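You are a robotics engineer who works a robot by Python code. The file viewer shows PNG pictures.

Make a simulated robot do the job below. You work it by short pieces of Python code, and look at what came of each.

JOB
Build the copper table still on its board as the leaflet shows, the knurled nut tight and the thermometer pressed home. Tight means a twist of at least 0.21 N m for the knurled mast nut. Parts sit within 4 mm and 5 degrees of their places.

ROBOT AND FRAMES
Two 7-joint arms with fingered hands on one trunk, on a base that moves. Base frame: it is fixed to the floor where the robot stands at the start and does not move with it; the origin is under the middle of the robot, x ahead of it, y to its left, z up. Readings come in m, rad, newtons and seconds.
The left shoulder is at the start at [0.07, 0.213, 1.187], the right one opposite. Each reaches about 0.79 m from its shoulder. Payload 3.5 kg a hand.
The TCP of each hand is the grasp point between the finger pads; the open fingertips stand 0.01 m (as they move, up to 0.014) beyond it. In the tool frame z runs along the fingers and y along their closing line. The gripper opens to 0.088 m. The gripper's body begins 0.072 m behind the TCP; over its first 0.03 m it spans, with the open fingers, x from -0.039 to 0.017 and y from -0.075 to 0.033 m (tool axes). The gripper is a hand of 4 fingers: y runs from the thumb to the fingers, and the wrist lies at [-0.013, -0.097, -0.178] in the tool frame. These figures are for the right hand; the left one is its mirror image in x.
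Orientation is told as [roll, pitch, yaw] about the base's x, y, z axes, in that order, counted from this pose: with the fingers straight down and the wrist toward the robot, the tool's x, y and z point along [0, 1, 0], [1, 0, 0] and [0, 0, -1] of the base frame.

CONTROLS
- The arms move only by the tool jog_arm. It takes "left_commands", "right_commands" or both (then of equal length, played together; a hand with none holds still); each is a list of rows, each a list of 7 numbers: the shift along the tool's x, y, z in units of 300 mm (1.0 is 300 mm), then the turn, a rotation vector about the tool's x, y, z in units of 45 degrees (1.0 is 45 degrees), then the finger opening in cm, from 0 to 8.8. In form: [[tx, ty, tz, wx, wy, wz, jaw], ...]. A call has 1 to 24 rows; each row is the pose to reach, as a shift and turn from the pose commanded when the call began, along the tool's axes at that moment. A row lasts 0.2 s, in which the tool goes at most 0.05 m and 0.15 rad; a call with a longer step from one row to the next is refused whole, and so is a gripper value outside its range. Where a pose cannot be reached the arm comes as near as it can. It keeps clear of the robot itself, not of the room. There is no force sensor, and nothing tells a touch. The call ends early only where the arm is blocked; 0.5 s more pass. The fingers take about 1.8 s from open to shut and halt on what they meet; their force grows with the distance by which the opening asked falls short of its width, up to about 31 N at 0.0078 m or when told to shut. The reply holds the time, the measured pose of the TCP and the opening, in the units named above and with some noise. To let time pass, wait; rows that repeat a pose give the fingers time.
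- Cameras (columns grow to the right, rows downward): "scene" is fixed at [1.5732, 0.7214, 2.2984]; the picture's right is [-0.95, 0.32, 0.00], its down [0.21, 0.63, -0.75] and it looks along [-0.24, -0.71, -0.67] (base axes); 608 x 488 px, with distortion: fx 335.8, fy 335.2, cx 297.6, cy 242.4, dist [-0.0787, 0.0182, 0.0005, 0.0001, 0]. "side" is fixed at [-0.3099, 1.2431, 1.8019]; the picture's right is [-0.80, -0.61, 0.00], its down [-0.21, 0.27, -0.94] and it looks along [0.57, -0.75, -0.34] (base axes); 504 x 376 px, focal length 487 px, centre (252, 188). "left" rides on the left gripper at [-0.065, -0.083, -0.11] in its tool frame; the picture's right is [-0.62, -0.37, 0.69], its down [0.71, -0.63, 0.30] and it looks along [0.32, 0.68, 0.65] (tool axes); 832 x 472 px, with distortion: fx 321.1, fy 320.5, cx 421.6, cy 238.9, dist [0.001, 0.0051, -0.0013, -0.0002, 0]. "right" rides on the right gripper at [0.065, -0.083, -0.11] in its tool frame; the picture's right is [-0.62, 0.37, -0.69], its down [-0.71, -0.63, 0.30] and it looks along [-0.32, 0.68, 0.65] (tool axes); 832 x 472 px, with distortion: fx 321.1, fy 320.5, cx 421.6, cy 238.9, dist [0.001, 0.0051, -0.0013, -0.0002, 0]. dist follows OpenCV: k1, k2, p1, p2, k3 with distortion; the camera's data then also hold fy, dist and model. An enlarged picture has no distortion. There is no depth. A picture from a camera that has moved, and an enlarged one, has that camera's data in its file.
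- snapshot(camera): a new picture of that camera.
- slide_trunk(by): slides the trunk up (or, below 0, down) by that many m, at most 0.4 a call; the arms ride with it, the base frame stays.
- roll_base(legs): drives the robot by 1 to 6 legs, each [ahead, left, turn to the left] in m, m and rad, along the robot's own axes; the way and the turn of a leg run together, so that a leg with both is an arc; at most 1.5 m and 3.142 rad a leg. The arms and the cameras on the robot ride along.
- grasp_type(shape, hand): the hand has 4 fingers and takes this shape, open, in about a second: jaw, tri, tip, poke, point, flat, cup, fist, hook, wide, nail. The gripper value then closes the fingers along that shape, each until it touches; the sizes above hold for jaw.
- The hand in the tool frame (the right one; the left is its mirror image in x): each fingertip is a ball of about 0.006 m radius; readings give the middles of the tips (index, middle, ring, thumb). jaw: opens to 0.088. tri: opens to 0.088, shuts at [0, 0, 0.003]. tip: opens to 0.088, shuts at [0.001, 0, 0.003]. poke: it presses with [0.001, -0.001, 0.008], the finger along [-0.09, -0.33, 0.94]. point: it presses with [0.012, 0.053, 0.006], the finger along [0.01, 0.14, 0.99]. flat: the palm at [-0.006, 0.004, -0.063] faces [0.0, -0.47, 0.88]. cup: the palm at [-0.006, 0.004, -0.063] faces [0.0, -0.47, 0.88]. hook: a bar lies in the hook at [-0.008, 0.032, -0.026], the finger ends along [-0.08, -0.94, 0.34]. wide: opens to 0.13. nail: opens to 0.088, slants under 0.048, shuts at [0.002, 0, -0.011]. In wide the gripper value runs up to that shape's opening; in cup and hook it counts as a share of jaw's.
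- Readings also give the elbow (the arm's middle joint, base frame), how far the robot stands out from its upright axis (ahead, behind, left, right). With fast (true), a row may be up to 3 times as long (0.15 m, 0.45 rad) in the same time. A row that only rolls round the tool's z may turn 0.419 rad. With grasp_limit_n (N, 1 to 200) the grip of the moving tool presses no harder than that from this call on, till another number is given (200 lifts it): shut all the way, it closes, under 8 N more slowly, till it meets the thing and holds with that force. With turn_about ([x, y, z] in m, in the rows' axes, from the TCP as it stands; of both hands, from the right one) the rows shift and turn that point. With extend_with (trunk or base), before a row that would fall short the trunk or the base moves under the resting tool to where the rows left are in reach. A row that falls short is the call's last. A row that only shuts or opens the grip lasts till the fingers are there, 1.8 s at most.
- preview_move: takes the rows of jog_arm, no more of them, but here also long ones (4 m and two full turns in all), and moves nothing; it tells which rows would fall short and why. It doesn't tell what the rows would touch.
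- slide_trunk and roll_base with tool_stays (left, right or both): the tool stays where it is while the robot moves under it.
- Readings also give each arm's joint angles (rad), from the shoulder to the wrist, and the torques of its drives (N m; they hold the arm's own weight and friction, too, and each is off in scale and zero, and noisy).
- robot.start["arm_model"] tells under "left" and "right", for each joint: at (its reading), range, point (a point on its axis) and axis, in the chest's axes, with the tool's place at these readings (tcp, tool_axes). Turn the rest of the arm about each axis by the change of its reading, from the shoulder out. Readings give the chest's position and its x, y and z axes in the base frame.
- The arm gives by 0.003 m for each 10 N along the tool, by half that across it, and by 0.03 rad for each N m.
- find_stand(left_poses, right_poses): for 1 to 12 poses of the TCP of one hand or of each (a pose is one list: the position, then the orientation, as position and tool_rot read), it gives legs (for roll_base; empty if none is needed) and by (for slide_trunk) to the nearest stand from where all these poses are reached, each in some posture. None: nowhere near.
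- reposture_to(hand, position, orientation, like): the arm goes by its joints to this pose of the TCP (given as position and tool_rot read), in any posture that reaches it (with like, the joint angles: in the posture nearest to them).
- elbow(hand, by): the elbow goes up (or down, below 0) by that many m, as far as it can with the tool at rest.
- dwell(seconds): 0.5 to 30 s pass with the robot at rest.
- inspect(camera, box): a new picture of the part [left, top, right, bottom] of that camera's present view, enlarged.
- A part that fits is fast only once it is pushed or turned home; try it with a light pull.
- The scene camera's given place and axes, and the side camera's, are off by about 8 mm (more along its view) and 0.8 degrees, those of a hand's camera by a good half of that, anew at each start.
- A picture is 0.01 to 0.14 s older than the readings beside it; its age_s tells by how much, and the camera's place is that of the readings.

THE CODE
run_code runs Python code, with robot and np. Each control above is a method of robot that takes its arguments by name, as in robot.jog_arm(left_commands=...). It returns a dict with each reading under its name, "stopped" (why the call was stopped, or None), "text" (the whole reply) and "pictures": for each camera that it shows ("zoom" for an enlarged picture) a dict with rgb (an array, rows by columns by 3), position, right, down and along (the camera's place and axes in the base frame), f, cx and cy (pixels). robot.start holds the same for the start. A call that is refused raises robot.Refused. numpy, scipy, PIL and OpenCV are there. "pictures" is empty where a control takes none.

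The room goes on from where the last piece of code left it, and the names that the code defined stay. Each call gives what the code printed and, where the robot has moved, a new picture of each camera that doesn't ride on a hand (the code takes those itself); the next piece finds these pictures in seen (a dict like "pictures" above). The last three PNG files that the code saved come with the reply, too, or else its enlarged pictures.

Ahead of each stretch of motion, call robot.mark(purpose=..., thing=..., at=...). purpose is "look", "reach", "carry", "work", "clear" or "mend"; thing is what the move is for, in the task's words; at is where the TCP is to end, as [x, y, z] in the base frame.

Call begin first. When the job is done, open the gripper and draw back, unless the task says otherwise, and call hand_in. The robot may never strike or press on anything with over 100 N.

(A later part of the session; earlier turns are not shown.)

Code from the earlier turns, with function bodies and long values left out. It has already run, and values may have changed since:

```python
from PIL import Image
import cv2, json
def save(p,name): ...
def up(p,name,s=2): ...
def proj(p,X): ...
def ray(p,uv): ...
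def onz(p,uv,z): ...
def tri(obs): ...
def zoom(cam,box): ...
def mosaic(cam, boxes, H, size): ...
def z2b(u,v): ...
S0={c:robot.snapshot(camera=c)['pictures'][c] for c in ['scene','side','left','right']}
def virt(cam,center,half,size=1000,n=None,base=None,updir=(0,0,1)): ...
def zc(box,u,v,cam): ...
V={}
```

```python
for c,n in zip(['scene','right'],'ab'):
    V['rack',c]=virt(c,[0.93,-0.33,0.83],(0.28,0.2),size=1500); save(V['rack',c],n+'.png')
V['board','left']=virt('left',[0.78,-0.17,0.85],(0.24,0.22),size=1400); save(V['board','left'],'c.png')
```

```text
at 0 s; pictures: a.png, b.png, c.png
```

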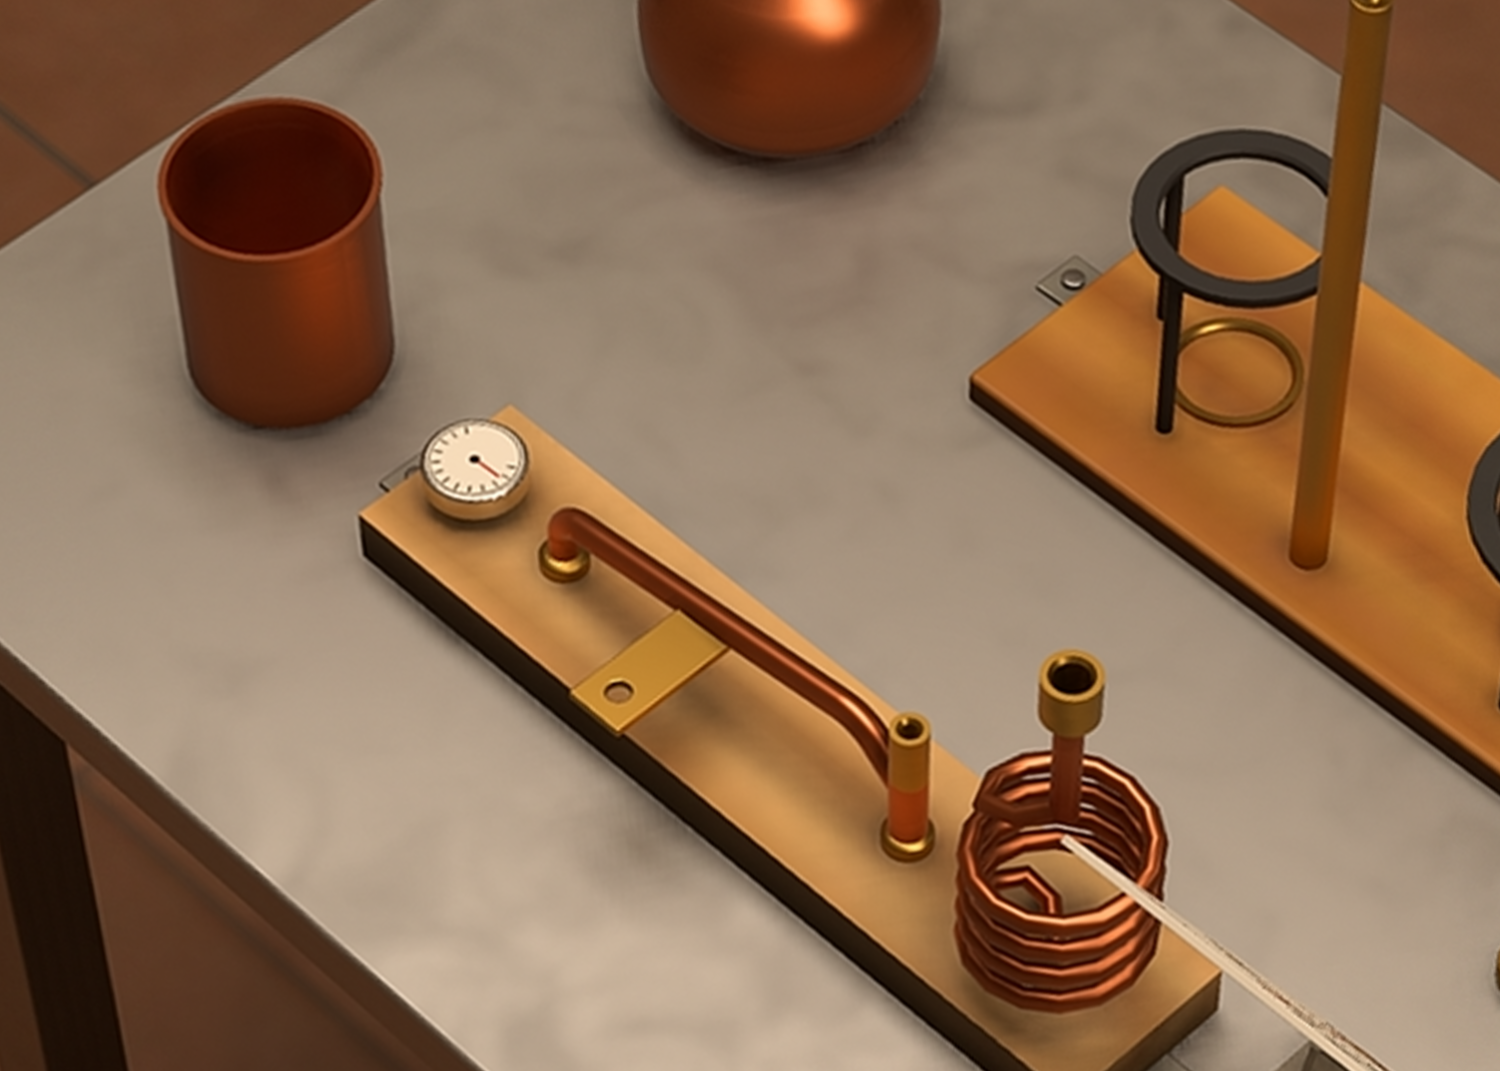

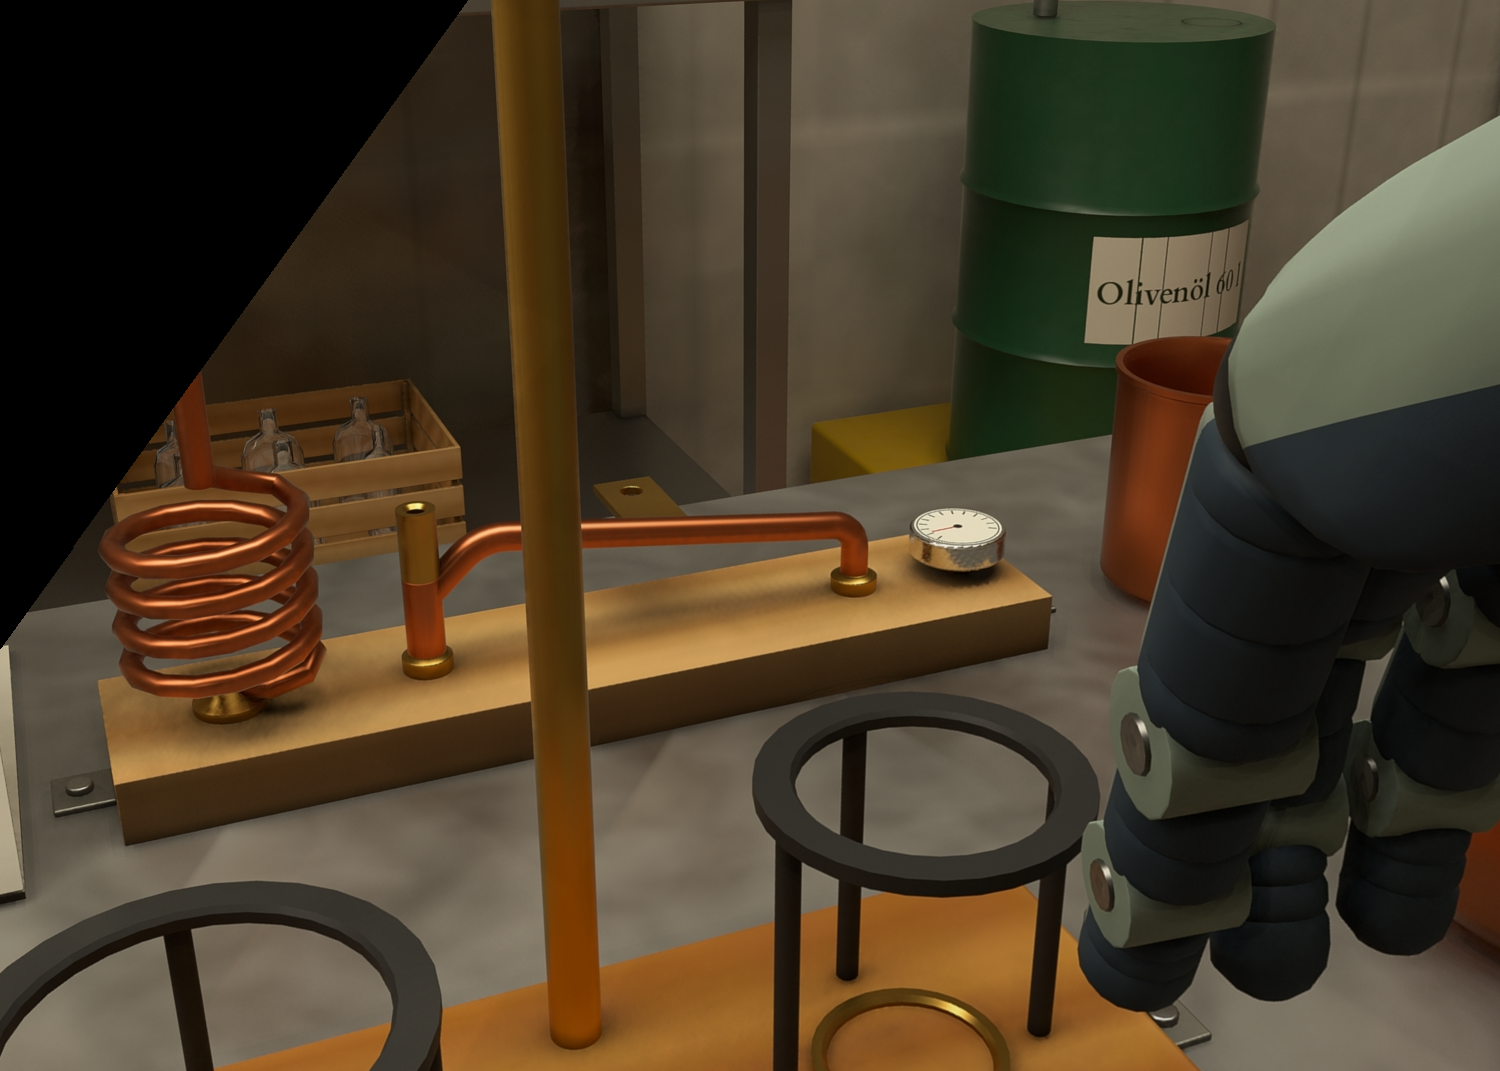

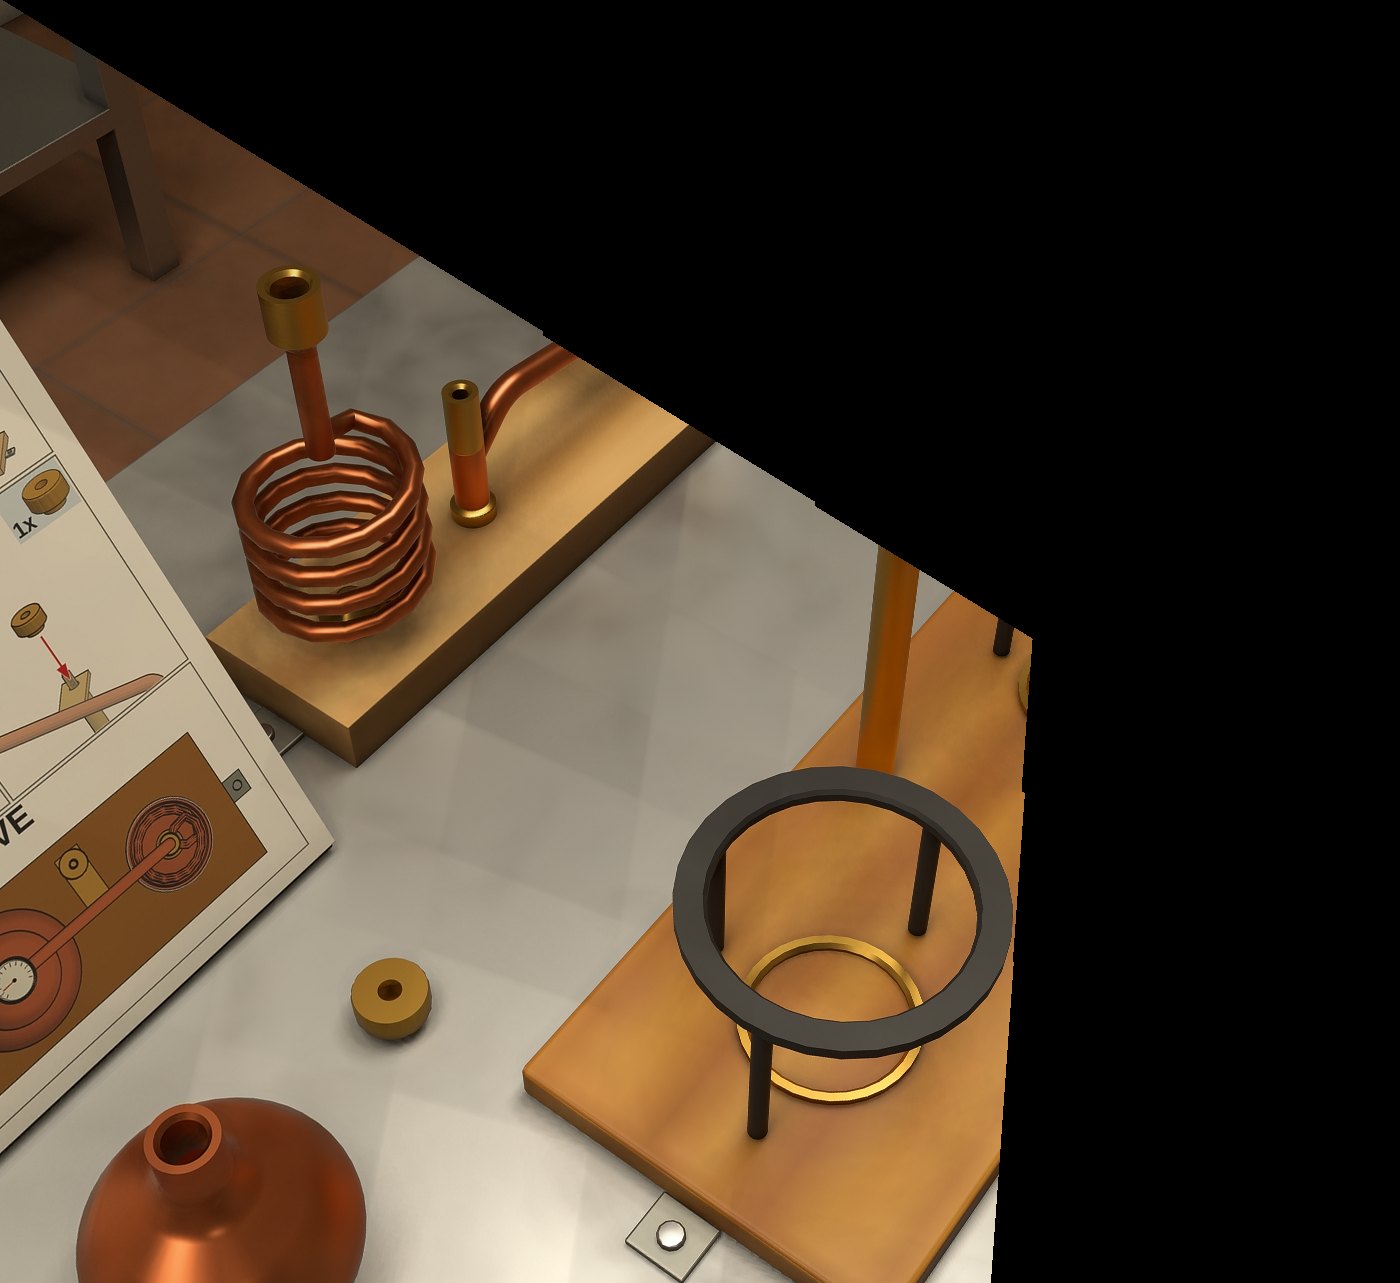

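```python
from scipy.spatial.transform import Rotation as Rot
R0=np.array([[0,1,0],[1,0,0],[0,0,-1.]]).T
def rpy2R(rpy): return Rot.from_euler('xyz',rpy).as_matrix()@R0
def R2rpy(R): return Rot.from_matrix(R@R0.T).as_euler('xyz')
st=robot.start
def tips(r,h): return np.array(r[h+'_position'])+np.array(r[h+'_fingertips'])@rpy2R(r[h+'_tool_rot']).T
def draw(Vv,pts,col=(0,255,0),rad=None,im=None):
    im=Vv['rgb'].copy() if im is None else im
    pts=np.atleast_2d(pts)
    for X,uv in zip(pts,proj(Vv,pts)):
        rr=3 if rad is None else rad*Vv['f']/np.linalg.norm(X-Vv['position'])
        cv2.circle(im,(int(uv[0]*16),int(uv[1]*16)),int(rr*16),col,1,cv2.LINE_AA,4)
    return im
ims=[]
for c,h in [('scene','left'),('scene','right'),('side','left'),('side','right')]:
    v=virt(c,st[h+'_position']+np.array([0,0,0.03]),0.09,size=700); V['tips',c,h]=v
    ims.append(draw(v,tips(st,h),rad=0.006))
Image.fromarray(np.vstack([np.hstack(ims[:2]),np.hstack(ims[2:])])).save('a.png')
ims=[]
for h in ['left','right']:
    for k,c in enumerate([tips(st,h)[1],tips(st,h)[3]]):
        v=virt(h,c,0.04,size=700); V['tips',h,k]=v
        ims.append(draw(v,tips(st,h),rad=0.006))
Image.fromarray(np.vstack([np.hstack(ims[:2]),np.hstack(ims[2:])])).save('b.png')
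```

```text
at 0 s; pictures: a.png, b.png
```

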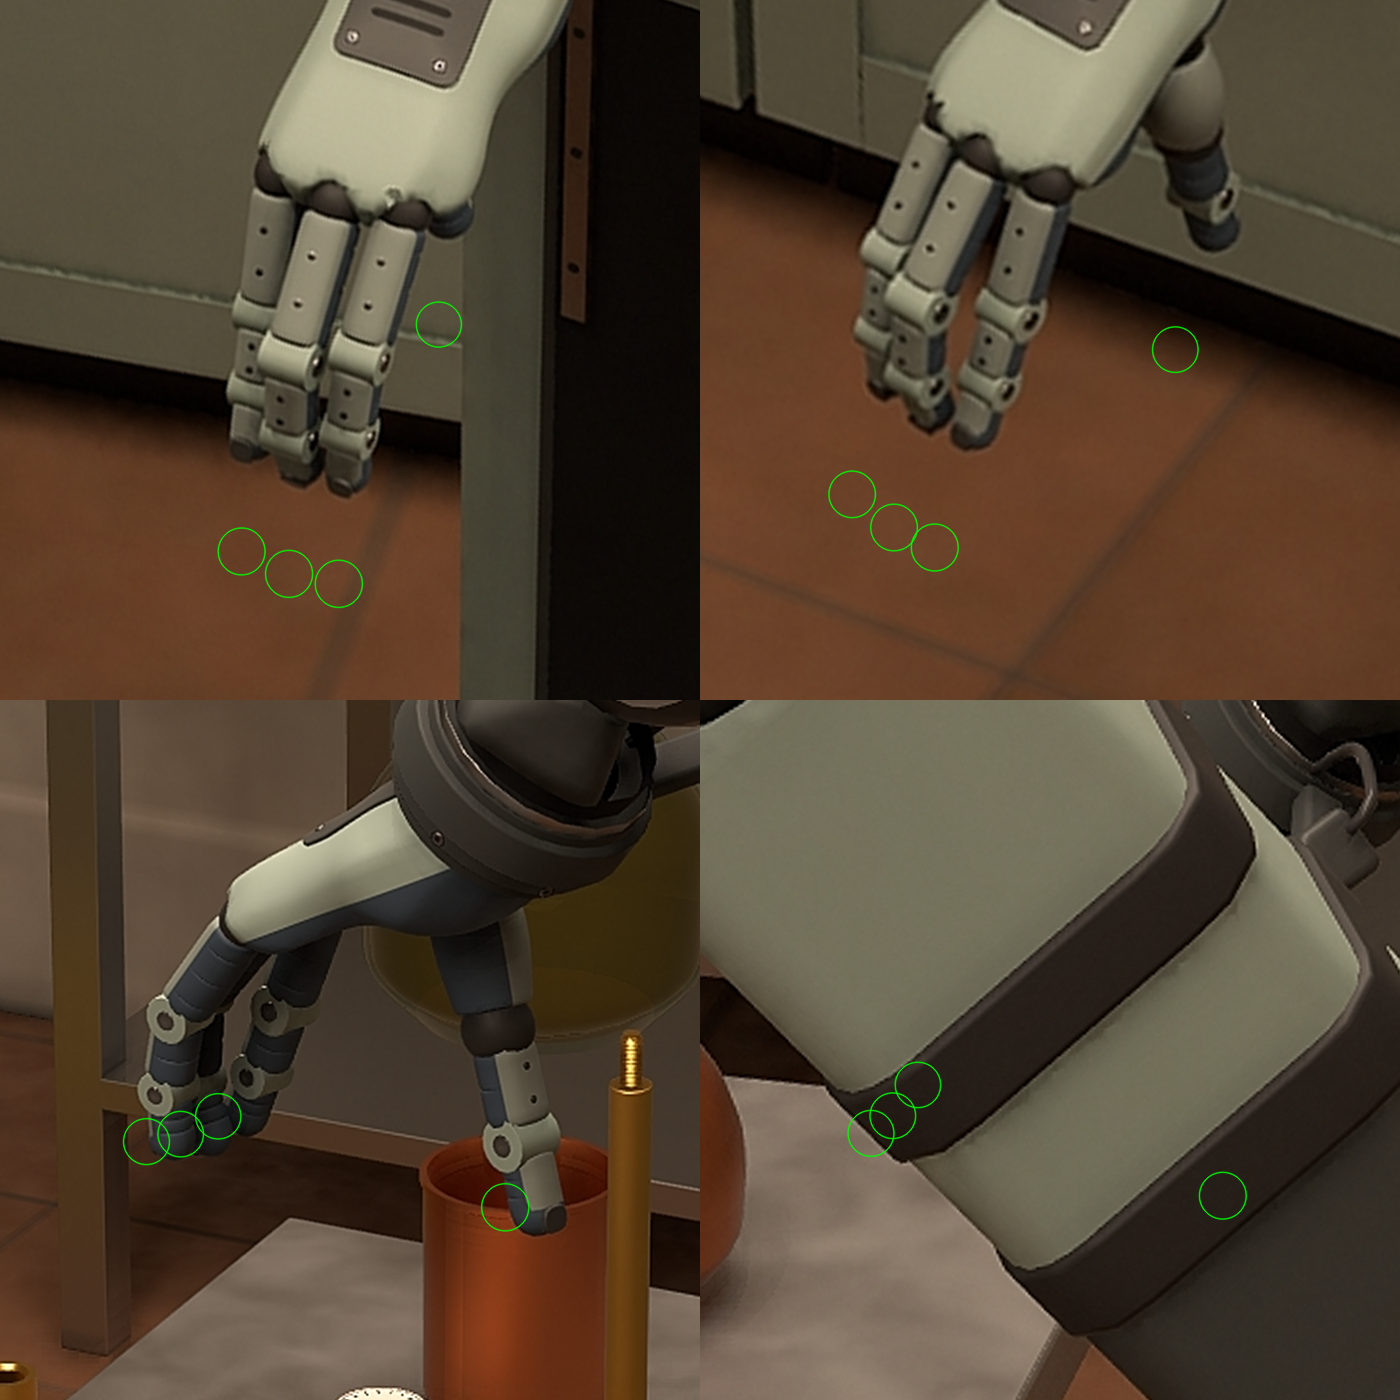

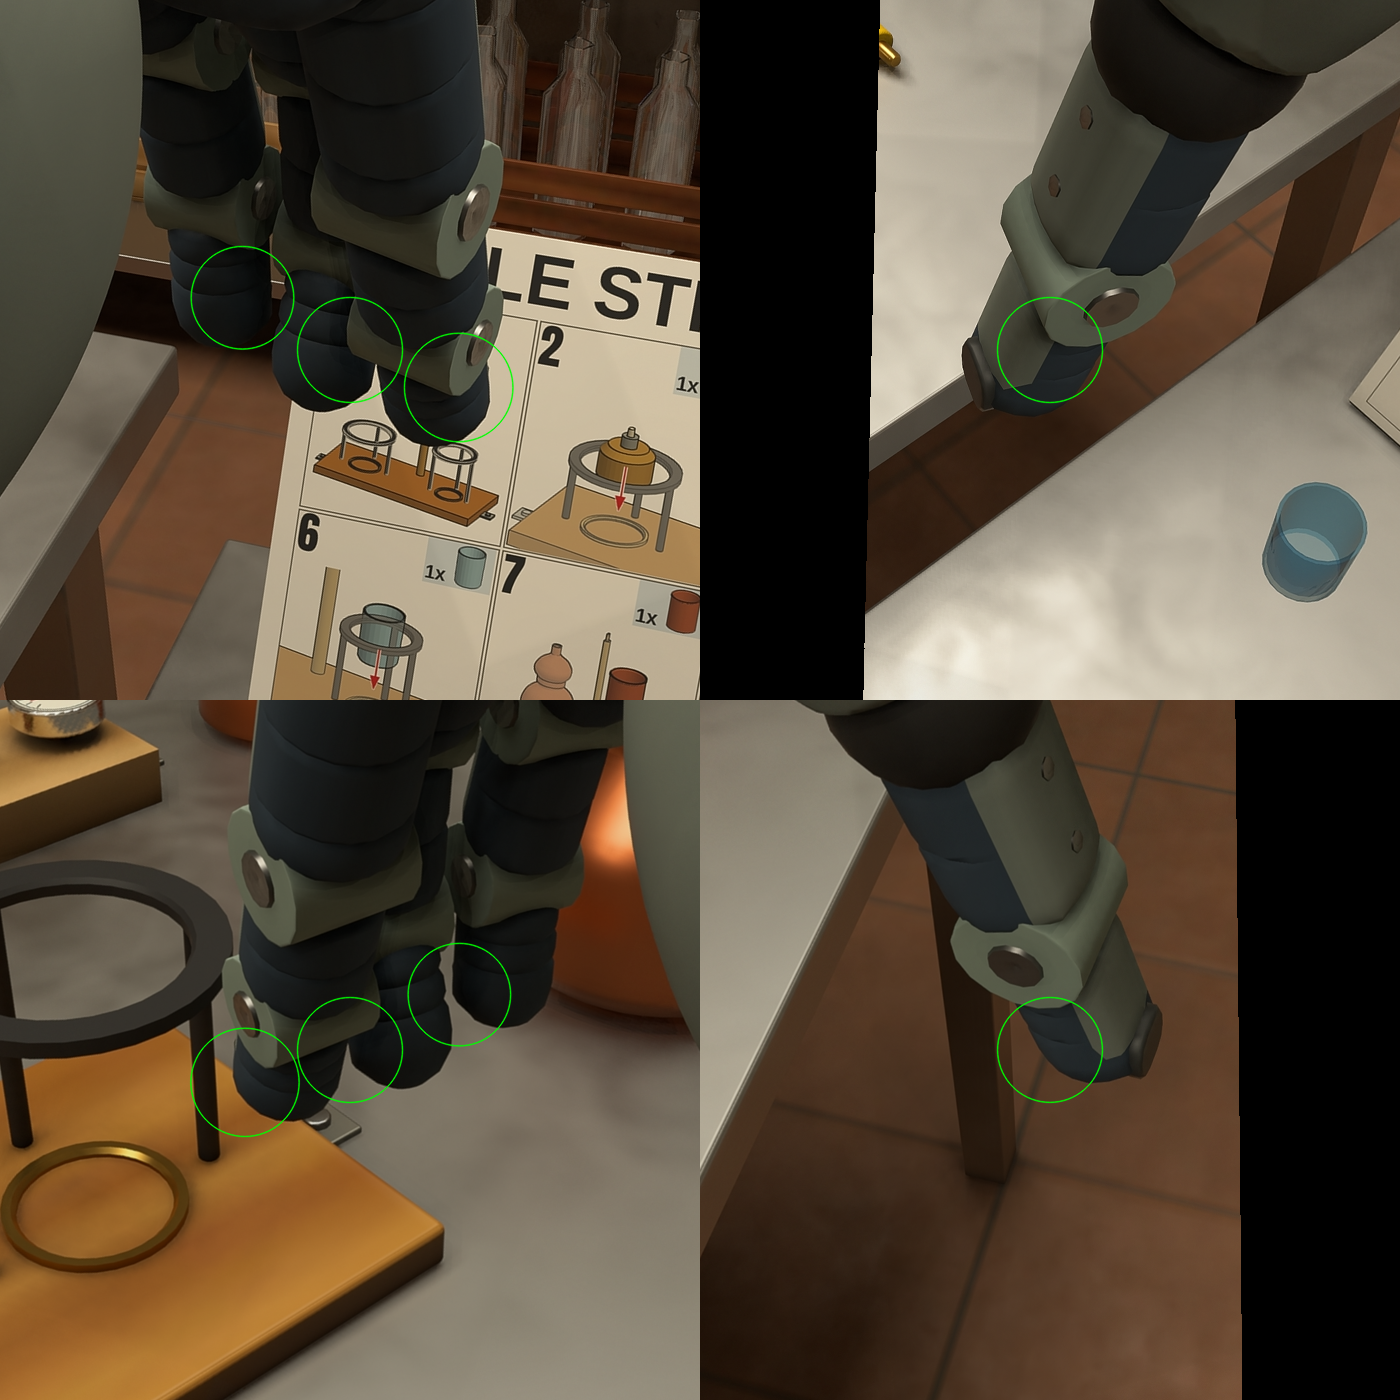

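```python
from scipy.optimize import least_squares
for i in range(4):
    r=robot.snapshot(camera='left'); p=r['pictures']['left']; print(p['position'],p['along'],r.get('left_position'),r.get('left_tool_rot'))
print(r['text'])
CAL={c:np.zeros(6) for c in ['scene','side','left','right']}
def cor(Vv,cal=None,extra=None):
    cal=CAL if cal is None else cal
    b=Vv['base']; c=cal[Vv['cam']]
    B=np.c_[b['right'],b['down'],b['along']]
    dR=Rot.from_rotvec(B@c[3:]).as_matrix(); dp=B@c[:3]
    if extra is not None:
        dR=Rot.from_rotvec(extra[3:]).as_matrix()@dR; dp=dp+extra[:3]
    o=dict(Vv); o['position']=Vv['position']+dp
    for k in ['right','down','along']: o[k]=dR@Vv[k]
    return o
OBS={
('board','scene'):dict(stud=(658,251),shoulder=(660,293),mastfoot=(671,840),screwL=(1155,1004),screwR=(407,600),brassL=(957,877.5),brassR=(579,671.5),coil=(458,991),port=(306,1065),helmet=(1240,1155),boiler=(76,250)),
('board','side'):dict(stud=(653,176),shoulder=(654,224),mastfoot=(659,944),brassL=(672.5,1095.5),brassR=(852,868),coil=(66,513),port=(171,663),helmet=(181,1100),boiler=(1070,407),thermo=(425,535),nut=(251,1139),hole=(184,601),rNRt=(532,569),rFRt=(367,539),rNLt=(129,975),rNLb=(131,1030)),
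('board','right'):dict(mastfoot=(709,876),screwL=(256,1064),brassR=(920.5,911),nut=(298,830),port=(628,543),thermo=(972,574),hole=(763,539),rNLt=(441,701),rNLb=(445,736),rNRt=(1031,623),leaf=(384,763)),
('parts','scene'):dict(nut=(293,565),helmet=(593,460),knob=(794,139),wick=(1055,372),glass=(1216,754),screwL=(479,316)),
('parts','side'):dict(nut=(667,376),helmet=(599,334),knob=(1088,555),wick=(779,717),glass=(271,773),screwL=(980,501),rNLt=(552,208),rNLb=(553,264),leaf=(556,313)),
('parts','left'):dict(nut=(879,260),helmet=(668,305),knob=(928,817),wick=(507,830),screwL=(1018,562),rNLb=(935,54),leaf=(886,115),brassL=(1242,453)),
('rack','scene'):dict(thermo=(474,459),hole=(618,690),port=(909,728),coil=(1072,677),screwR=(1073,277),rNRt=(511,404),rFRt=(359,516),rNLt=(1221,972)),
('rack','right'):dict(port=(415,510),hole=(631,490),thermo=(957,526),rNRt=(1051,595),rNLt=(121,783),rNLb=(127,844),rFLt=(99,680),mastfoot=(576,1033)),
('board','left'):dict(coil=(288,287),port=(460,392),nut=(390,990),helmet=(182,1138),screwL=(671,1235),rNLt=(352,728),rNLb=(357,767),leaf=(333,846),rFLt=(206,637),brassL=(830,1019)),
}
tl,tr=tips(st,'left'),tips(st,'right')
KN=[(('tips','scene','left'),tl[0],(247,441)),(('tips','scene','left'),tl[1],(297,463)),(('tips','scene','left'),tl[2],(345,474)),(('tips','scene','left'),tl[3],(450,215)),
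(('tips','scene','right'),tr[0],(274,425)),(('tips','scene','right'),tr[1],(232,408)),(('tips','scene','right'),tr[3],(516,227)),
(('tips','side','left'),tl[0],(246,415)),(('tips','side','left'),tl[1],(210,434)),(('tips','side','left'),tl[2],(172,438)),(('tips','side','left'),tl[3],(538,511)),
(('tips','left',0),tl[2],(222,297)),(('tips','left',0),tl[1],(324,360)),(('tips','left',0),tl[0],(436,393)),(('tips','left',1),tl[3],(335,365)),
(('tips','right',0),tr[0],(288,368)),(('tips','right',0),tr[1],(402,337)),(('tips','right',0),tr[2],(504,276)),(('tips','right',1),tr[3],(395,330))]
SAMEZ=[('rNRt','rFRt'),('rNRt','rNLt'),('rNLt','rFLt'),('brassL','brassR'),('screwL','screwR')]
SAMEXY=[('stud','mastfoot'),('shoulder','mastfoot'),('rNLt','rNLb')]
P={}
def rres(v,X,uv):
    q=proj(v,X)[0]; return (q-np.array(uv))/v['f']*np.linalg.norm(X-v['position'])
def BA(verbose=True):
    names=sorted({n for o in OBS.values() for n in o})
    for n in names:
        if n not in P: P[n]=tri([(cor(V[k]),o[n]) for k,o in OBS.items() if n in o])[0]
    cams=list(CAL)
    hv=[k for k in OBS if V[k]['cam'] in('left','right')]
    def un(x):
        cal={c:x[6*i:6*i+6] for i,c in enumerate(cams)}
        ex={k:x[24+6*i:30+6*i] for i,k in enumerate(hv)}
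        o=24+6*len(hv)
        return cal,ex,{n:x[o+3*i:o+3*i+3] for i,n in enumerate(names)}
    def f(x,lab=None):
        cal,ex,pt=un(x);res=[]
        def add(r,l):
            res.append(r)
            if lab is not None: lab.append((l,r))
        for k,o in OBS.items():
            v=cor(V[k],cal,ex.get(k))
            Xs=np.array([pt[n] for n in o]); e=(proj(v,Xs)-np.array(list(o.values())))/v['f']*np.linalg.norm(Xs-v['position'],axis=1)[:,None]/0.0005
            for n,ee in zip(o,e): add(ee,(k,n))
        cv={}
        for k,X,uv in KN:
            if k not in cv: cv[k]=cor(V[k],cal)
            add(rres(cv[k],X,uv)/0.0012,(k,'tip'))
        for a,b in SAMEZ: add((pt[a][2:]-pt[b][2:])/0.0003,(a,b))
        for a,b in SAMEXY: add((pt[a][:2]-pt[b][:2])/0.0003,(a,b))
        for c in cams:
            s=1 if c in('scene','side') else 0.55
            add(cal[c]/(s*np.array([.006,.006,.01,.01,.01,.01])),c)
        for k in hv: add(ex[k]/np.array([.0004]*3+[.001]*3),(k,'ex'))
        return np.concatenate(res)
    x0=np.concatenate([CAL[c] for c in cams]+[np.zeros(6*len(hv))]+[P[n] for n in names])
    s=least_squares(f,x0,loss='soft_l1',f_scale=2,x_scale=0.001)
    cal,ex,pt=un(s.x); CAL.update(cal); P.update(pt)
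    lab=[];f(s.x,lab)
    C=np.linalg.inv(s.jac.T@s.jac); sd=un(np.sqrt(np.diag(C)))
    if verbose:
        for l,r in lab:
            if np.abs(r).max()>2: print('res',l,r.round(1))
        for c in cams: print(c,(cal[c]*1000).round(1),(sd[0][c]*1000).round(1))
        for n in names: print(n,pt[n].round(4),(sd[2][n]*1000).round(1))
    return ex
np.set_printoptions(suppress=True,linewidth=160)
ex=BA()
```

```text
[0.4519 0.1084 1.3371] [ 0.6826  0.3258 -0.6543] None None
[0.4519 0.1084 1.3371] [ 0.6826  0.3258 -0.6543] None None
[0.4519 0.1084 1.3371] [ 0.6826  0.3258 -0.6543] None None
[0.4519 0.1084 1.3371] [ 0.6826  0.3258 -0.6543] None None
taken
res (('rack', 'scene'), 'rNLt') [-0.7 -2.2]
res (('rack', 'right'), 'rNLt') [-2.5  1.3]
scene [ -0.3   6.   -4.9  -7.1 -10.5   9.6] [3.2 2.6 2.9 1.2 1.5 1.7]
side [ 1.7 -5.5  4.8 -3.7 -6.3  1. ] [2.5 2.1 3.4 1.3 1.6 1.5]
left [-0.3 -0.9 -0.1  8.4  1.3 -3.5] [0.8 0.8 1.3 2.4 2.4 1.7]
right [-3.  -4.2  1.6  0.3 -1.8 -5.3] [0.7 0.8 1.  2.7 1.9 1.7]
boiler [ 0.7795 -0.5807  0.8514] [1.1 1.6 1.3]
brassL [ 0.6841 -0.1514  0.7573] [0.8 0.8 1.2]
brassR [ 0.7245 -0.332   0.7573] [0.9 1.1 1.2]
coil [ 0.946  -0.1281  0.9328] [1. 1. 1.]
glass [0.6939 0.2702 0.7954] [1.  0.9 1.1]
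helmet [0.7438 0.053  0.8379] [0.8 0.7 1. ]
hole [ 1.0322 -0.2907  0.8055] [1.2 1.3 1.4]
knob [0.5669 0.0067 0.7986] [0.7 0.7 1.1]
leaf [ 0.8701 -0.0648  0.7422] [1.1 1.  1.4]
mastfoot [ 0.7538 -0.2408  0.7556] [0.8 0.9 1.2]
nut [ 0.7944 -0.0412  0.7557] [0.9 0.8 1.2]
port [ 0.9625 -0.2016  0.8337] [1.  1.1 1.2]
rFLt [ 0.9754 -0.0759  0.7651] [1.3 1.2 1.3]
rFRt [ 1.0593 -0.4457  0.7651] [1.3 1.6 1.4]
rNLb [ 0.8974 -0.0938  0.7406] [1.  1.  1.3]
rNLt [ 0.8974 -0.0941  0.765 ] [1.  1.  1.3]
rNRt [ 0.9811 -0.4637  0.7651] [1.2 1.5 1.3]
screwL [ 0.6639 -0.0615  0.7454] [0.7 0.7 1.1]
screwR [ 0.7447 -0.4173  0.7454] [1.  1.3 1.1]
shoulder [ 0.7538 -0.2407  1.0567] [0.8 0.9 0.8]
stud [ 0.7538 -0.2408  1.076 ] [0.8 0.9 0.8]
thermo [ 1.0148 -0.4312  0.7852] [1.3 1.5 1.4]
wick [0.593  0.1376 0.7913] [0.8 0.7 1.1]
at 0 s; pictures: none, as the robot has not moved
```

```python
def rz(k,axy,uv):
    v=cor(V[k]); o,d=ray(v,uv)
    t=(np.array(axy[:2])-o[:2])@d[:2]/(d[:2]@d[:2]); X=o+t*d
    return np.round([np.linalg.norm(X[:2]-axy[:2]),X[2]],4)
def prof(k,n,pts):
    print(n,k)
    for l,uv in pts.items(): print('   ',l,rz(k,P[n][:2],uv))
k=('parts','side')
prof(k,'wick',dict(wick=(790,717),collar_top=(804,741),collar_bot=(804,762),plateau=(842,763),bodytop=(862,783),bodytopL=(697,783),bottom=(861,845)))
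prof(k,'glass',dict(topR=(343,773),topL=(199,773),botR=(347,912),botL=(210,912)))
prof(k,'knob',dict(top=(1105,555),knobU=(1113,561),knobD=(1112,586),rimR=(1171,614),rimL=(1001,614),body=(1160,660),bodyL=(1010,660),bot=(1145,700)))
prof(k,'helmet',dict(top=(631,334),topin=(619,334),neckb=(633,388),maxR=(728,487),maxL=(477,487),skirtR=(697,570),skirtL=(509,572)))
prof(k,'nut',dict(top=(706,376),hole=(678,376),bot=(706,398)))
k=('board','side')
prof(k,'boiler',dict(top=(1138,407),topL=(1002,407),inner=(1131,407),neckb=(1137,450),maxR=(1212,560),maxL=(920,560),low=(1195,640)))
prof(k,'coil',dict(top=(95,513),inner=(83,513),cupb=(97,560),tube=(87,600),tubeL=(58,600),join=(92,690),coil=(178,730),coil2=(182,850),foot=(125,897),footb=(125,903)))
prof(k,'port',dict(top=(189,663),inner=(180,663),collar=(204,808)))
prof(k,'stud',dict(r=(663,185),sh=(674,224)))
prof(k,'thermo',dict(top=(471,535),bot=(471,558)))
prof(k,'brassL',dict(ringO=(822,926),ringOL=(521,926),ringI=(790,926),ringIL=(554,926),ringb=(822,937),brass=(762,1095),brassI=(750,1095)))
prof(k,'brassR',dict(ringO=(970,661),ringOL=(739,661),ringI=(943,661),ringIL=(767,661),ringb=(970,670),brass=(923,868),brassI=(911,868)))
P['can']=tri([(cor(V['rack','scene']),(271,178)),(cor(V['board','side']),(552,312))])[0]; print(P['can'])
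prof(('rack','scene'),'can',dict(rimR=(383,172),rimL=(159,184),inner=(373,173),body=(394,335),bodyL=(187,345)))
prof(('board','side'),'can',dict(rimL=(456,312),bodyL=(461,350),bot=(466,512)))
k=('rack','right')
prof(k,'port',dict(top=(435,510),brassb=(439,575),collar=(453,657),collarb=(453,667)))
P['pipeR']=tri([(cor(V['rack','scene']),(564,556)),(cor(V['rack','right']),(853,578)),(cor(V['board','side']),(376,615))])[0];print(P['pipeR'],np.linalg.norm(P['pipeR'][:2]-P['port'][:2]))
prof(k,'pipeR',dict(collar=(877,578),collarb=(877,586),tube=(868,555)))
prof(k,'thermo',dict(top=(1006,526),bot=(1005,552)))
for n,uvs in dict(lA1=[(('board','side'),(548,1070)),(('board','scene'),(884,961))],lA2=[(('board','side'),(630,1166)),(('board','scene'),(1071,929))],lA3=[(('board','side'),(734,1034)),(('board','right'),(620,979))],
  lB1=[(('board','side'),(757,850)),(('board','scene'),(515,735))],lB2=[(('board','side'),(824,917)),(('board','right'),(837,934))],lB3=[(('board','side'),(895,825)),(('board','right'),(1006,901))]).items():
    P[n]=tri([(cor(V[k]),uv) for k,uv in uvs])[0]; c=P['brassL' if 'A' in n else 'brassR']; d=P[n]-c
    print(n,P[n].round(4),np.hypot(*d[:2]).round(4),np.degrees(np.arctan2(d[1],d[0])).round(1))
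for n,k,uv in [('tcorner',('board','scene'),(70,84)),('tedge',('board','scene'),(1400,752)),('tedge2',('parts','scene'),(1400,238)),('tfar',('board','side'),(333,358))]:
    print(n,onz(cor(V[k]),uv,0.7405).round(3))
```

```text
wick ('parts', 'side')
    wick [0.0032 0.7913]
    collar_top [0.0078 0.7818]
    collar_bot [0.0079 0.7734]
    plateau [0.0203 0.7733]
    bodytop [0.0269 0.7654]
    bodytopL [0.027  0.7649]
    bottom [0.0269 0.7401]
glass ('parts', 'side')
    topR [0.023  0.7941]
    topL [0.0226 0.7976]
    botR [0.0221 0.7384]
    botL [0.022 0.742]
knob ('parts', 'side')
    top [0.0058 0.7989]
    knobU [0.0085 0.7966]
    knobD [0.0086 0.7864]
    rimR [0.0289 0.7764]
    rimL [0.0285 0.7733]
    body [0.026  0.7573]
    bodyL [0.0249 0.7544]
    bot [0.0217 0.7402]
helmet ('parts', 'side')
    top [0.0109 0.8377]
    topin [0.0068 0.8378]
    neckb [0.0114 0.8158]
    maxR [0.0443 0.7749]
    maxL [0.0437 0.7766]
    skirtR [0.0333 0.7397]
    skirtL [0.0334 0.7401]
nut ('parts', 'side')
    top [0.0144 0.7556]
    hole [0.004  0.7557]
    bot [0.0144 0.7461]
boiler ('board', 'side')
    top [0.029  0.8525]
    topL [0.029  0.8507]
    inner [0.026  0.8523]
    neckb [0.0292 0.8322]
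    maxR [0.0633 0.7816]
    maxL [0.063  0.7774]
    low [0.0574 0.7424]
coil ('board', 'side')
    top [0.0108 0.9322]
    inner [0.0063 0.9324]
    cupb [0.0105 0.9125]
    tube [0.0059 0.8959]
    tubeL [0.005  0.8967]
    join [0.0058 0.8576]
    coil [0.0377 0.8384]
    coil2 [0.0368 0.7858]
    foot [0.0138 0.7662]
    footb [0.0137 0.7636]
port ('board', 'side')
    top [0.0071 0.8336]
    inner [0.0036 0.8338]
    collar [0.0102 0.7681]
stud ('board', 'side')
    r [0.0033 1.0721]
    sh [0.0072 1.0569]
thermo ('board', 'side')
    top [0.0201 0.7847]
    bot [0.0199 0.7735]
brassL ('board', 'side')
    ringO [0.0546 0.8295]
    ringOL [0.0545 0.8302]
    ringI [0.043  0.8292]
    ringIL [0.0425 0.8298]
    ringb [0.0546 0.8249]
    brass [0.033  0.7574]
    brassI [0.0286 0.7573]
brassR ('board', 'side')
    ringO [0.0446 0.8505]
    ringOL [0.0452 0.8494]
    ringI [0.0341 0.8502]
    ringIL [0.0343 0.8493]
    ringb [0.0447 0.8466]
    brass [0.0278 0.7579]
    brassI [0.023  0.7577]
[ 1.0337028  -0.55229139  0.84397636]
can ('rack', 'scene')
    rimR [0.0436 0.8426]
    rimL [0.0432 0.8503]
    inner [0.0396 0.8425]
    body [0.0416 0.7473]
    bodyL [0.0414 0.7559]
can ('board', 'side')
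    rimL [0.0436 0.8444]
    bodyL [0.0417 0.8258]
    bot [0.0413 0.745 ]
port ('rack', 'right')
    top [0.0075 0.8326]
    brassb [0.007  0.8054]
    collar [0.0098 0.7694]
    collarb [0.0095 0.765 ]
[ 1.0037897  -0.38235035  0.76958477] 0.18546085967362363
pipeR ('rack', 'right')
    collar [0.0103 0.7701]
    collarb [0.0104 0.7663]
    tube [0.0061 0.7808]
thermo ('rack', 'right')
    top [0.0211 0.7871]
    bot [0.0215 0.7746]
lA1 [ 0.7331 -0.1405  0.7564] 0.0501 12.5
lA2 [ 0.6689 -0.1035  0.7569] 0.0503 107.7
lA3 [ 0.6911 -0.2012  0.7565] 0.0503 -82.0
lB1 [ 0.7648 -0.3234  0.7565] 0.0412 12.0
lB2 [ 0.7127 -0.2938  0.7568] 0.04 107.1
lB3 [ 0.7314 -0.3731  0.756 ] 0.0416 -80.5
tcorner [ 0.655 -0.771  0.74 ]
tedge [ 0.497 -0.089  0.74 ]
tedge2 [0.435 0.184 0.74 ]
tfar [ 1.232 -0.637  0.74 ]
at 0 s; pictures: none, as the robot has not moved
```

```python
TH=np.radians(12.6)
def Rz(a): return Rot.from_euler('z',a).as_matrix()
RT=Rz(TH)
def B(u,w=None,z=None):
    return RT@(np.array([u,w,z],float) if w is not None else np.asarray(u,float))
def T(X): return RT.T@np.asarray(X,float)
for n in ['wick','brassL','brassR','mastfoot','knob','helmet','glass','nut','boiler','can','coil','port','pipeR','hole','thermo','leaf']: print(n,T(P[n]).round(4))
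AM=robot.start['arm_model']
def rod(a,t):
    K=np.array([[0,-a[2],a[1]],[a[2],0,-a[0]],[-a[1],a[0],0]]); return np.eye(3)+np.sin(t)*K+(1-np.cos(t))*K@K
AX={h:np.array(AM[h]['axis'])/np.linalg.norm(AM[h]['axis'],axis=1)[:,None] for h in AM}
PT={h:np.array(AM[h]['point']) for h in AM}; RG={h:np.array(AM[h]['range']) for h in AM}
def fk(h,q):
    R=np.eye(3);t=np.zeros(3);ax=[];pt=[]
    for i in range(7):
        ax.append(R@AX[h][i]);pt.append(R@PT[h][i]+t)
        Ri=rod(AX[h][i],q[i]-AM[h]['at'][i]); t=t+R@(PT[h][i]-Ri@PT[h][i]); R=R@Ri
    p=R@np.array(AM[h]['tcp'])+t; Rt=R@np.array(AM[h]['tool_axes']).T
    ax=np.array(ax);pt=np.array(pt)
    J=np.vstack([np.cross(ax,p-pt).T,ax.T])
    return p,Rt,J,pt
def ik(h,p,R,q0,it=60,null=0.15):
    q=np.array(q0,float); lo,hi=RG[h].T; 
    for i in range(it):
        pp,RR,J,_=fk(h,q)
        e=np.r_[p-pp,0.3*Rot.from_matrix(R@RR.T).as_rotvec()]; J=J.copy(); J[3:]*=0.3
        Ji=J.T@np.linalg.inv(J@J.T+1e-4*np.eye(6))
        g=np.exp(-(q-lo)/0.2)-np.exp(-(hi-q)/0.2)
        dq=Ji@e+(np.eye(7)-np.linalg.pinv(J)@J)@g*(null if i<it-6 else 0)
        dq*=min(1,0.3/max(np.abs(dq).max(),1e-9))
        q=np.clip(q+dq,lo,hi)
    return q,np.linalg.norm(e),np.minimum(q-lo,hi-q).min()
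def down(yaw=0,pitch=0):
    # table-frame yaw (deg) of a tool-down pose; pitch>0 leans the fingers forward
    return RT@Rz(np.radians(yaw))@Rot.from_euler('y',-np.radians(pitch)).as_matrix()@R0
def horiz(h,yaw=0,pitch=25):
    z=np.array([np.cos(np.radians(pitch)),0,-np.sin(np.radians(pitch))]); y=np.array([0,1. if h=='left' else -1.,0]); x=np.cross(y,z)
    return RT@Rz(np.radians(yaw))@np.c_[x,y,z]
def chest(stand):
    u,w,hd,z=stand; return B(u,w,z),RT@Rz(np.radians(hd))
def iks(h,stand,p,R,q0,**k):
    c,Rc=chest(stand); return ik(h,Rc.T@(p-c),Rc.T@R,q0,**k)
import time; t0=time.time()
POS=dict(left=[('burn',(.609,.005,.78),down(0)),('burnP',(.635,-.297,.795),down(-20)),('bask',(.555,-.117,.795),down(0)),('helm',(.7375,-.11,.83),down(0)),('helmP',(.635,-.297,1.09),down(-20)),('nut',(.766,-.213,.753),down(-10)),('nutP',(.683,-.399,1.09),down(-30)),('glass',(.736,.112,.78),horiz('left',0)),('glassP',(.635,-.482,.795),horiz('left',0))],
 right=[('boil',(.634,-.737,.845),down(-10)),('boilP',(.635,-.297,.93),down(20)),('can',(.889,-.764,.83),down(-10)),('canP',(.635,-.482,.94),down(0)),('coil',(.895,-.331,.925),down(10)),('coilP',(.635,-.482,1.14),down(10)),('pipe',(.896,-.48,.81),down(0)),('pipeP',(.635,-.37,1.1),down(0)),('th',(.896,-.642,.782),down(0)),('thP',(.635,-.297,1.13),down(0)),('glassP',(.635,-.482,.795),horiz('right',0)),('glass',(.736,.112,.78),horiz('right',70))])
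for stand in [(0.15,-0.35,0,1.187),(0.2,-0.35,0,1.1),(0.15,-0.35,0,1.0),(0.2,-0.4,0,1.187)]:
    print(stand)
    for h in POS:
        print(h,[ (n,)+tuple(float(round(x,2)) for x in iks(h,stand,B(*p),R,AM[h]['at'])[1:]) for n,p,R in POS[h]])
print(time.time()-t0)
```

```text
wick [0.6087 0.0049 0.7913]
brassL [ 0.6346 -0.297   0.7573]
brassR [ 0.6346 -0.4821  0.7573]
mastfoot [ 0.6831 -0.3994  0.7556]
knob [ 0.5547 -0.1171  0.7986]
helmet [ 0.7374 -0.1105  0.8379]
glass [0.7361 0.1123 0.7954]
nut [ 0.7662 -0.2135  0.7557]
boiler [ 0.634  -0.7368  0.8514]
can [ 0.8883 -0.7645  0.844 ]
coil [ 0.8953 -0.3313  0.9328]
port [ 0.8953 -0.4067  0.8337]
pipeR [ 0.8962 -0.5921  0.7696]
hole [ 0.9439 -0.5089  0.8055]
thermo [ 0.8963 -0.6422  0.7852]
leaf [ 0.835  -0.253   0.7422]
(0.15, -0.35, 0, 1.187)
left [('burn', 0.0, 0.68), ('burnP', 0.0, 0.73), ('bask', 0.0, 0.34), ('helm', 0.0, 0.99), ('helmP', 0.0, 0.53), ('nut', 0.0, 0.69), ('nutP', 0.0, 0.53), ('glass', 0.0, 0.96), ('glassP', 0.16, 0.0)]
right [('boil', 0.0, 0.66), ('boilP', 0.0, 0.36), ('can', 0.04, 0.09), ('canP', 0.0, 0.39), ('coil', 0.03, 0.06), ('coilP', 0.0, 0.08), ('pipe', 0.03, 0.0), ('pipeP', 0.0, 0.39), ('th', 0.04, 0.08), ('thP', 0.0, 0.29), ('glassP', 0.0, 0.05), ('glass', 0.41, 0.08)]
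(0.2, -0.35, 0, 1.1)
left [('burn', 0.0, 0.34), ('burnP', 0.0, 0.38), ('bask', 0.01, 0.0), ('helm', 0.0, 0.63), ('helmP', 0.0, 0.38), ('nut', 0.0, 0.86), ('nutP', 0.0, 0.51), ('glass', 0.0, 0.79), ('glassP', 0.39, 0.0)]
right [('boil', 0.0, 0.36), ('boilP', 0.0, 0.38), ('can', 0.0, 0.68), ('canP', 0.0, 0.17), ('coil', 0.0, 0.07), ('coilP', 0.15, 0.0), ('pipe', 0.0, 0.29), ('pipeP', 0.0, 0.26), ('th', 0.0, 0.51), ('thP', 0.0, 0.24), ('glassP', 0.1, 0.0), ('glass', 0.46, 0.0)]
(0.15, -0.35, 0, 1.0)
left [('burn', 0.0, 0.42), ('burnP', 0.0, 0.48), ('bask', 0.0, 0.03), ('helm', 0.0, 0.67), ('helmP', 0.0, 0.28), ('nut', 0.0, 0.81), ('nutP', 0.0, 0.37), ('glass', 0.0, 0.74), ('glassP', 0.32, 0.0)]
right [('boil', 0.0, 0.41), ('boilP', 0.0, 0.41), ('can', 0.02, 0.3), ('canP', 0.0, 0.18), ('coil', 0.04, 0.06), ('coilP', 0.02, 0.0), ('pipe', 0.0, 0.26), ('pipeP', 0.0, 0.11), ('th', 0.0, 0.26), ('thP', 0.0, 0.05), ('glassP', 0.06, 0.0), ('glass', 0.5, 0.0)]
(0.2, -0.4, 0, 1.187)
left [('burn', 0.0, 0.63), ('burnP', 0.0, 0.49), ('bask', 0.0, 0.24), ('helm', 0.0, 0.79), ('helmP', 0.0, 0.26), ('nut', 0.0, 0.91), ('nutP', 0.0, 0.61), ('glass', 0.0, 0.99), ('glassP', 0.28, 0.0)]
right [('boil', 0.0, 0.4), ('boilP', 0.0, 0.25), ('can', 0.0, 0.61), ('canP', 0.0, 0.27), ('coil', 0.04, 0.0), ('coilP', 0.0, 0.29), ('pipe', 0.0, 0.17), ('pipeP', 0.0, 0.38), ('th', 0.0, 0.45), ('thP', 0.0, 0.18), ('glassP', 0.04, 0.0), ('glass', 0.43, 0.0)]
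2.2913155555725098
at 0 s; pictures: none, as the robot has not moved
```

```python
rng=np.random.default_rng(0)
def ikall(h,stand,p,R,n=25):
    out=[]
    lo,hi=RG[h].T
    for i in range(n):
        q,e,m=iks(h,stand,p,R,lo+(hi-lo)*(0.1+0.8*rng.random(7)),it=70,null=0.05)
        if e<0.002 and not any(np.abs(q-o[0]).max()<0.3 for o in out): out.append((q,m))
    return sorted(out,key=lambda o:-o[1])
for stand in [(0.2,-0.35,0,1.187),(0.2,-0.45,0,1.187),(0.15,-0.45,0,1.187),(0.2,-0.45,0,1.27),(0.2,-0.25,0,1.187),(0.2,-0.35,15,1.187)]:
    print(stand)
    for h in ['left','right']:
        for q,m in ikall(h,stand,B(.635,-.482,.795),horiz(h,0,25))[:3]:
            c,Rc=chest(stand); pt=fk(h,q)[3]
            print('  ',h,q.round(2),round(m,2),'elbow',T(c+Rc@pt[3]).round(2),'w5',T(c+Rc@pt[4]).round(2))
def pose(p,R): return [float(x) for x in np.r_[p,R2rpy(R)]]
r=robot.find_stand(left_poses=[pose(B(*p),R) for n,p,R in POS['left']],right_poses=[pose(B(*p),R) for n,p,R in POS['right'][:10]]); print(r['text'])
r=robot.find_stand(left_poses=[pose(B(*p),R) for n,p,R in POS['left'][:-1]],right_poses=[pose(B(*p),R) for n,p,R in POS['right'][:10]]); print(r['text'])
v=virt('scene',[0.15,0,0.2],0.6,size=900); save(v,'a.png'); V['base']=v
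```

```text
(0.2, -0.35, 0, 1.187)
   right [-0.14 -0.2   2.43  1.56 -1.4   0.11 -1.9 ] 0.07 elbow [ 0.25 -0.49  0.9 ] w5 [ 0.41 -0.34  0.88]
(0.2, -0.45, 0, 1.187)
(0.15, -0.45, 0, 1.187)
   left [ 0.85 -0.19  1.25  1.06 -0.05  1.94  0.34] 0.07 elbow [ 0.42 -0.32  0.99] w5 [ 0.46 -0.51  0.89]
   left [ 0.82 -0.19  1.4   1.04  0.34  1.94  0.62] 0.06 elbow [ 0.42 -0.32  0.99] w5 [ 0.47 -0.52  0.9 ]
   left [ 0.87 -0.23  1.09  1.01 -0.48  1.95  0.01] 0.06 elbow [ 0.42 -0.33  1.  ] w5 [ 0.45 -0.51  0.87]
   right [ 0.89  0.04  1.25  1.33 -0.    1.98  0.41] 0.02 elbow [ 0.44 -0.65  0.99] w5 [ 0.47 -0.45  0.89]
   right [ 0.96 -0.04  0.98  1.28 -0.6   2.01  0.01] 0.0 elbow [ 0.45 -0.63  1.01] w5 [ 0.46 -0.46  0.87]
   right [0.79 0.03 1.51 1.28 0.59 2.01 0.8 ] 0.0 elbow [ 0.43 -0.64  0.98] w5 [ 0.49 -0.44  0.9 ]
(0.2, -0.45, 0, 1.27)
   left [ 0.65 -0.34  1.19  0.69  0.25  1.78  0.74] 0.06 elbow [ 0.42 -0.36  1.05] w5 [ 0.47 -0.53  0.91]
   left [ 0.58 -0.37  0.99  0.59 -0.53  1.75  0.08] 0.04 elbow [ 0.4  -0.37  1.04] w5 [ 0.44 -0.51  0.88]
   left [ 0.64 -0.4   1.25  0.57  0.56  1.74  1.01] 0.0 elbow [ 0.42 -0.38  1.06] w5 [ 0.48 -0.54  0.92]
   right [ 0.63 -0.22  0.77  0.73 -1.13  1.87 -0.34] 0.14 elbow [ 0.42 -0.58  1.03] w5 [ 0.44 -0.45  0.85]
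   right [ 0.72 -0.07  1.09  1.07 -0.08  1.89  0.53] 0.12 elbow [ 0.45 -0.62  1.04] w5 [ 0.47 -0.45  0.9 ]
   right [ 0.69 -0.08  1.26  1.04  0.41  1.89  0.89] 0.12 elbow [ 0.45 -0.61  1.04] w5 [ 0.48 -0.43  0.91]
(0.2, -0.25, 0, 1.187)
   right [-0.16  0.12  2.45  1.75 -1.38  0.34 -1.83] 0.08 elbow [ 0.24 -0.48  0.89] w5 [ 0.41 -0.34  0.86]
   right [1.05 0.61 0.97 1.88 0.09 1.95 0.74] 0.06 elbow [ 0.48 -0.61  1.05] w5 [ 0.48 -0.44  0.9 ]
   right [ 1.24  0.38  0.48  1.85 -0.73  2.    0.35] 0.01 elbow [ 0.52 -0.56  1.07] w5 [ 0.47 -0.45  0.88]
(0.2, -0.35, 15, 1.187)
legs: None
by: None
legs: [[0.3, -0.3, 0.0], [0.0, 0.0, 0.262]]
by: 0.0
at 0 s; pictures: scene, side, a.png
```

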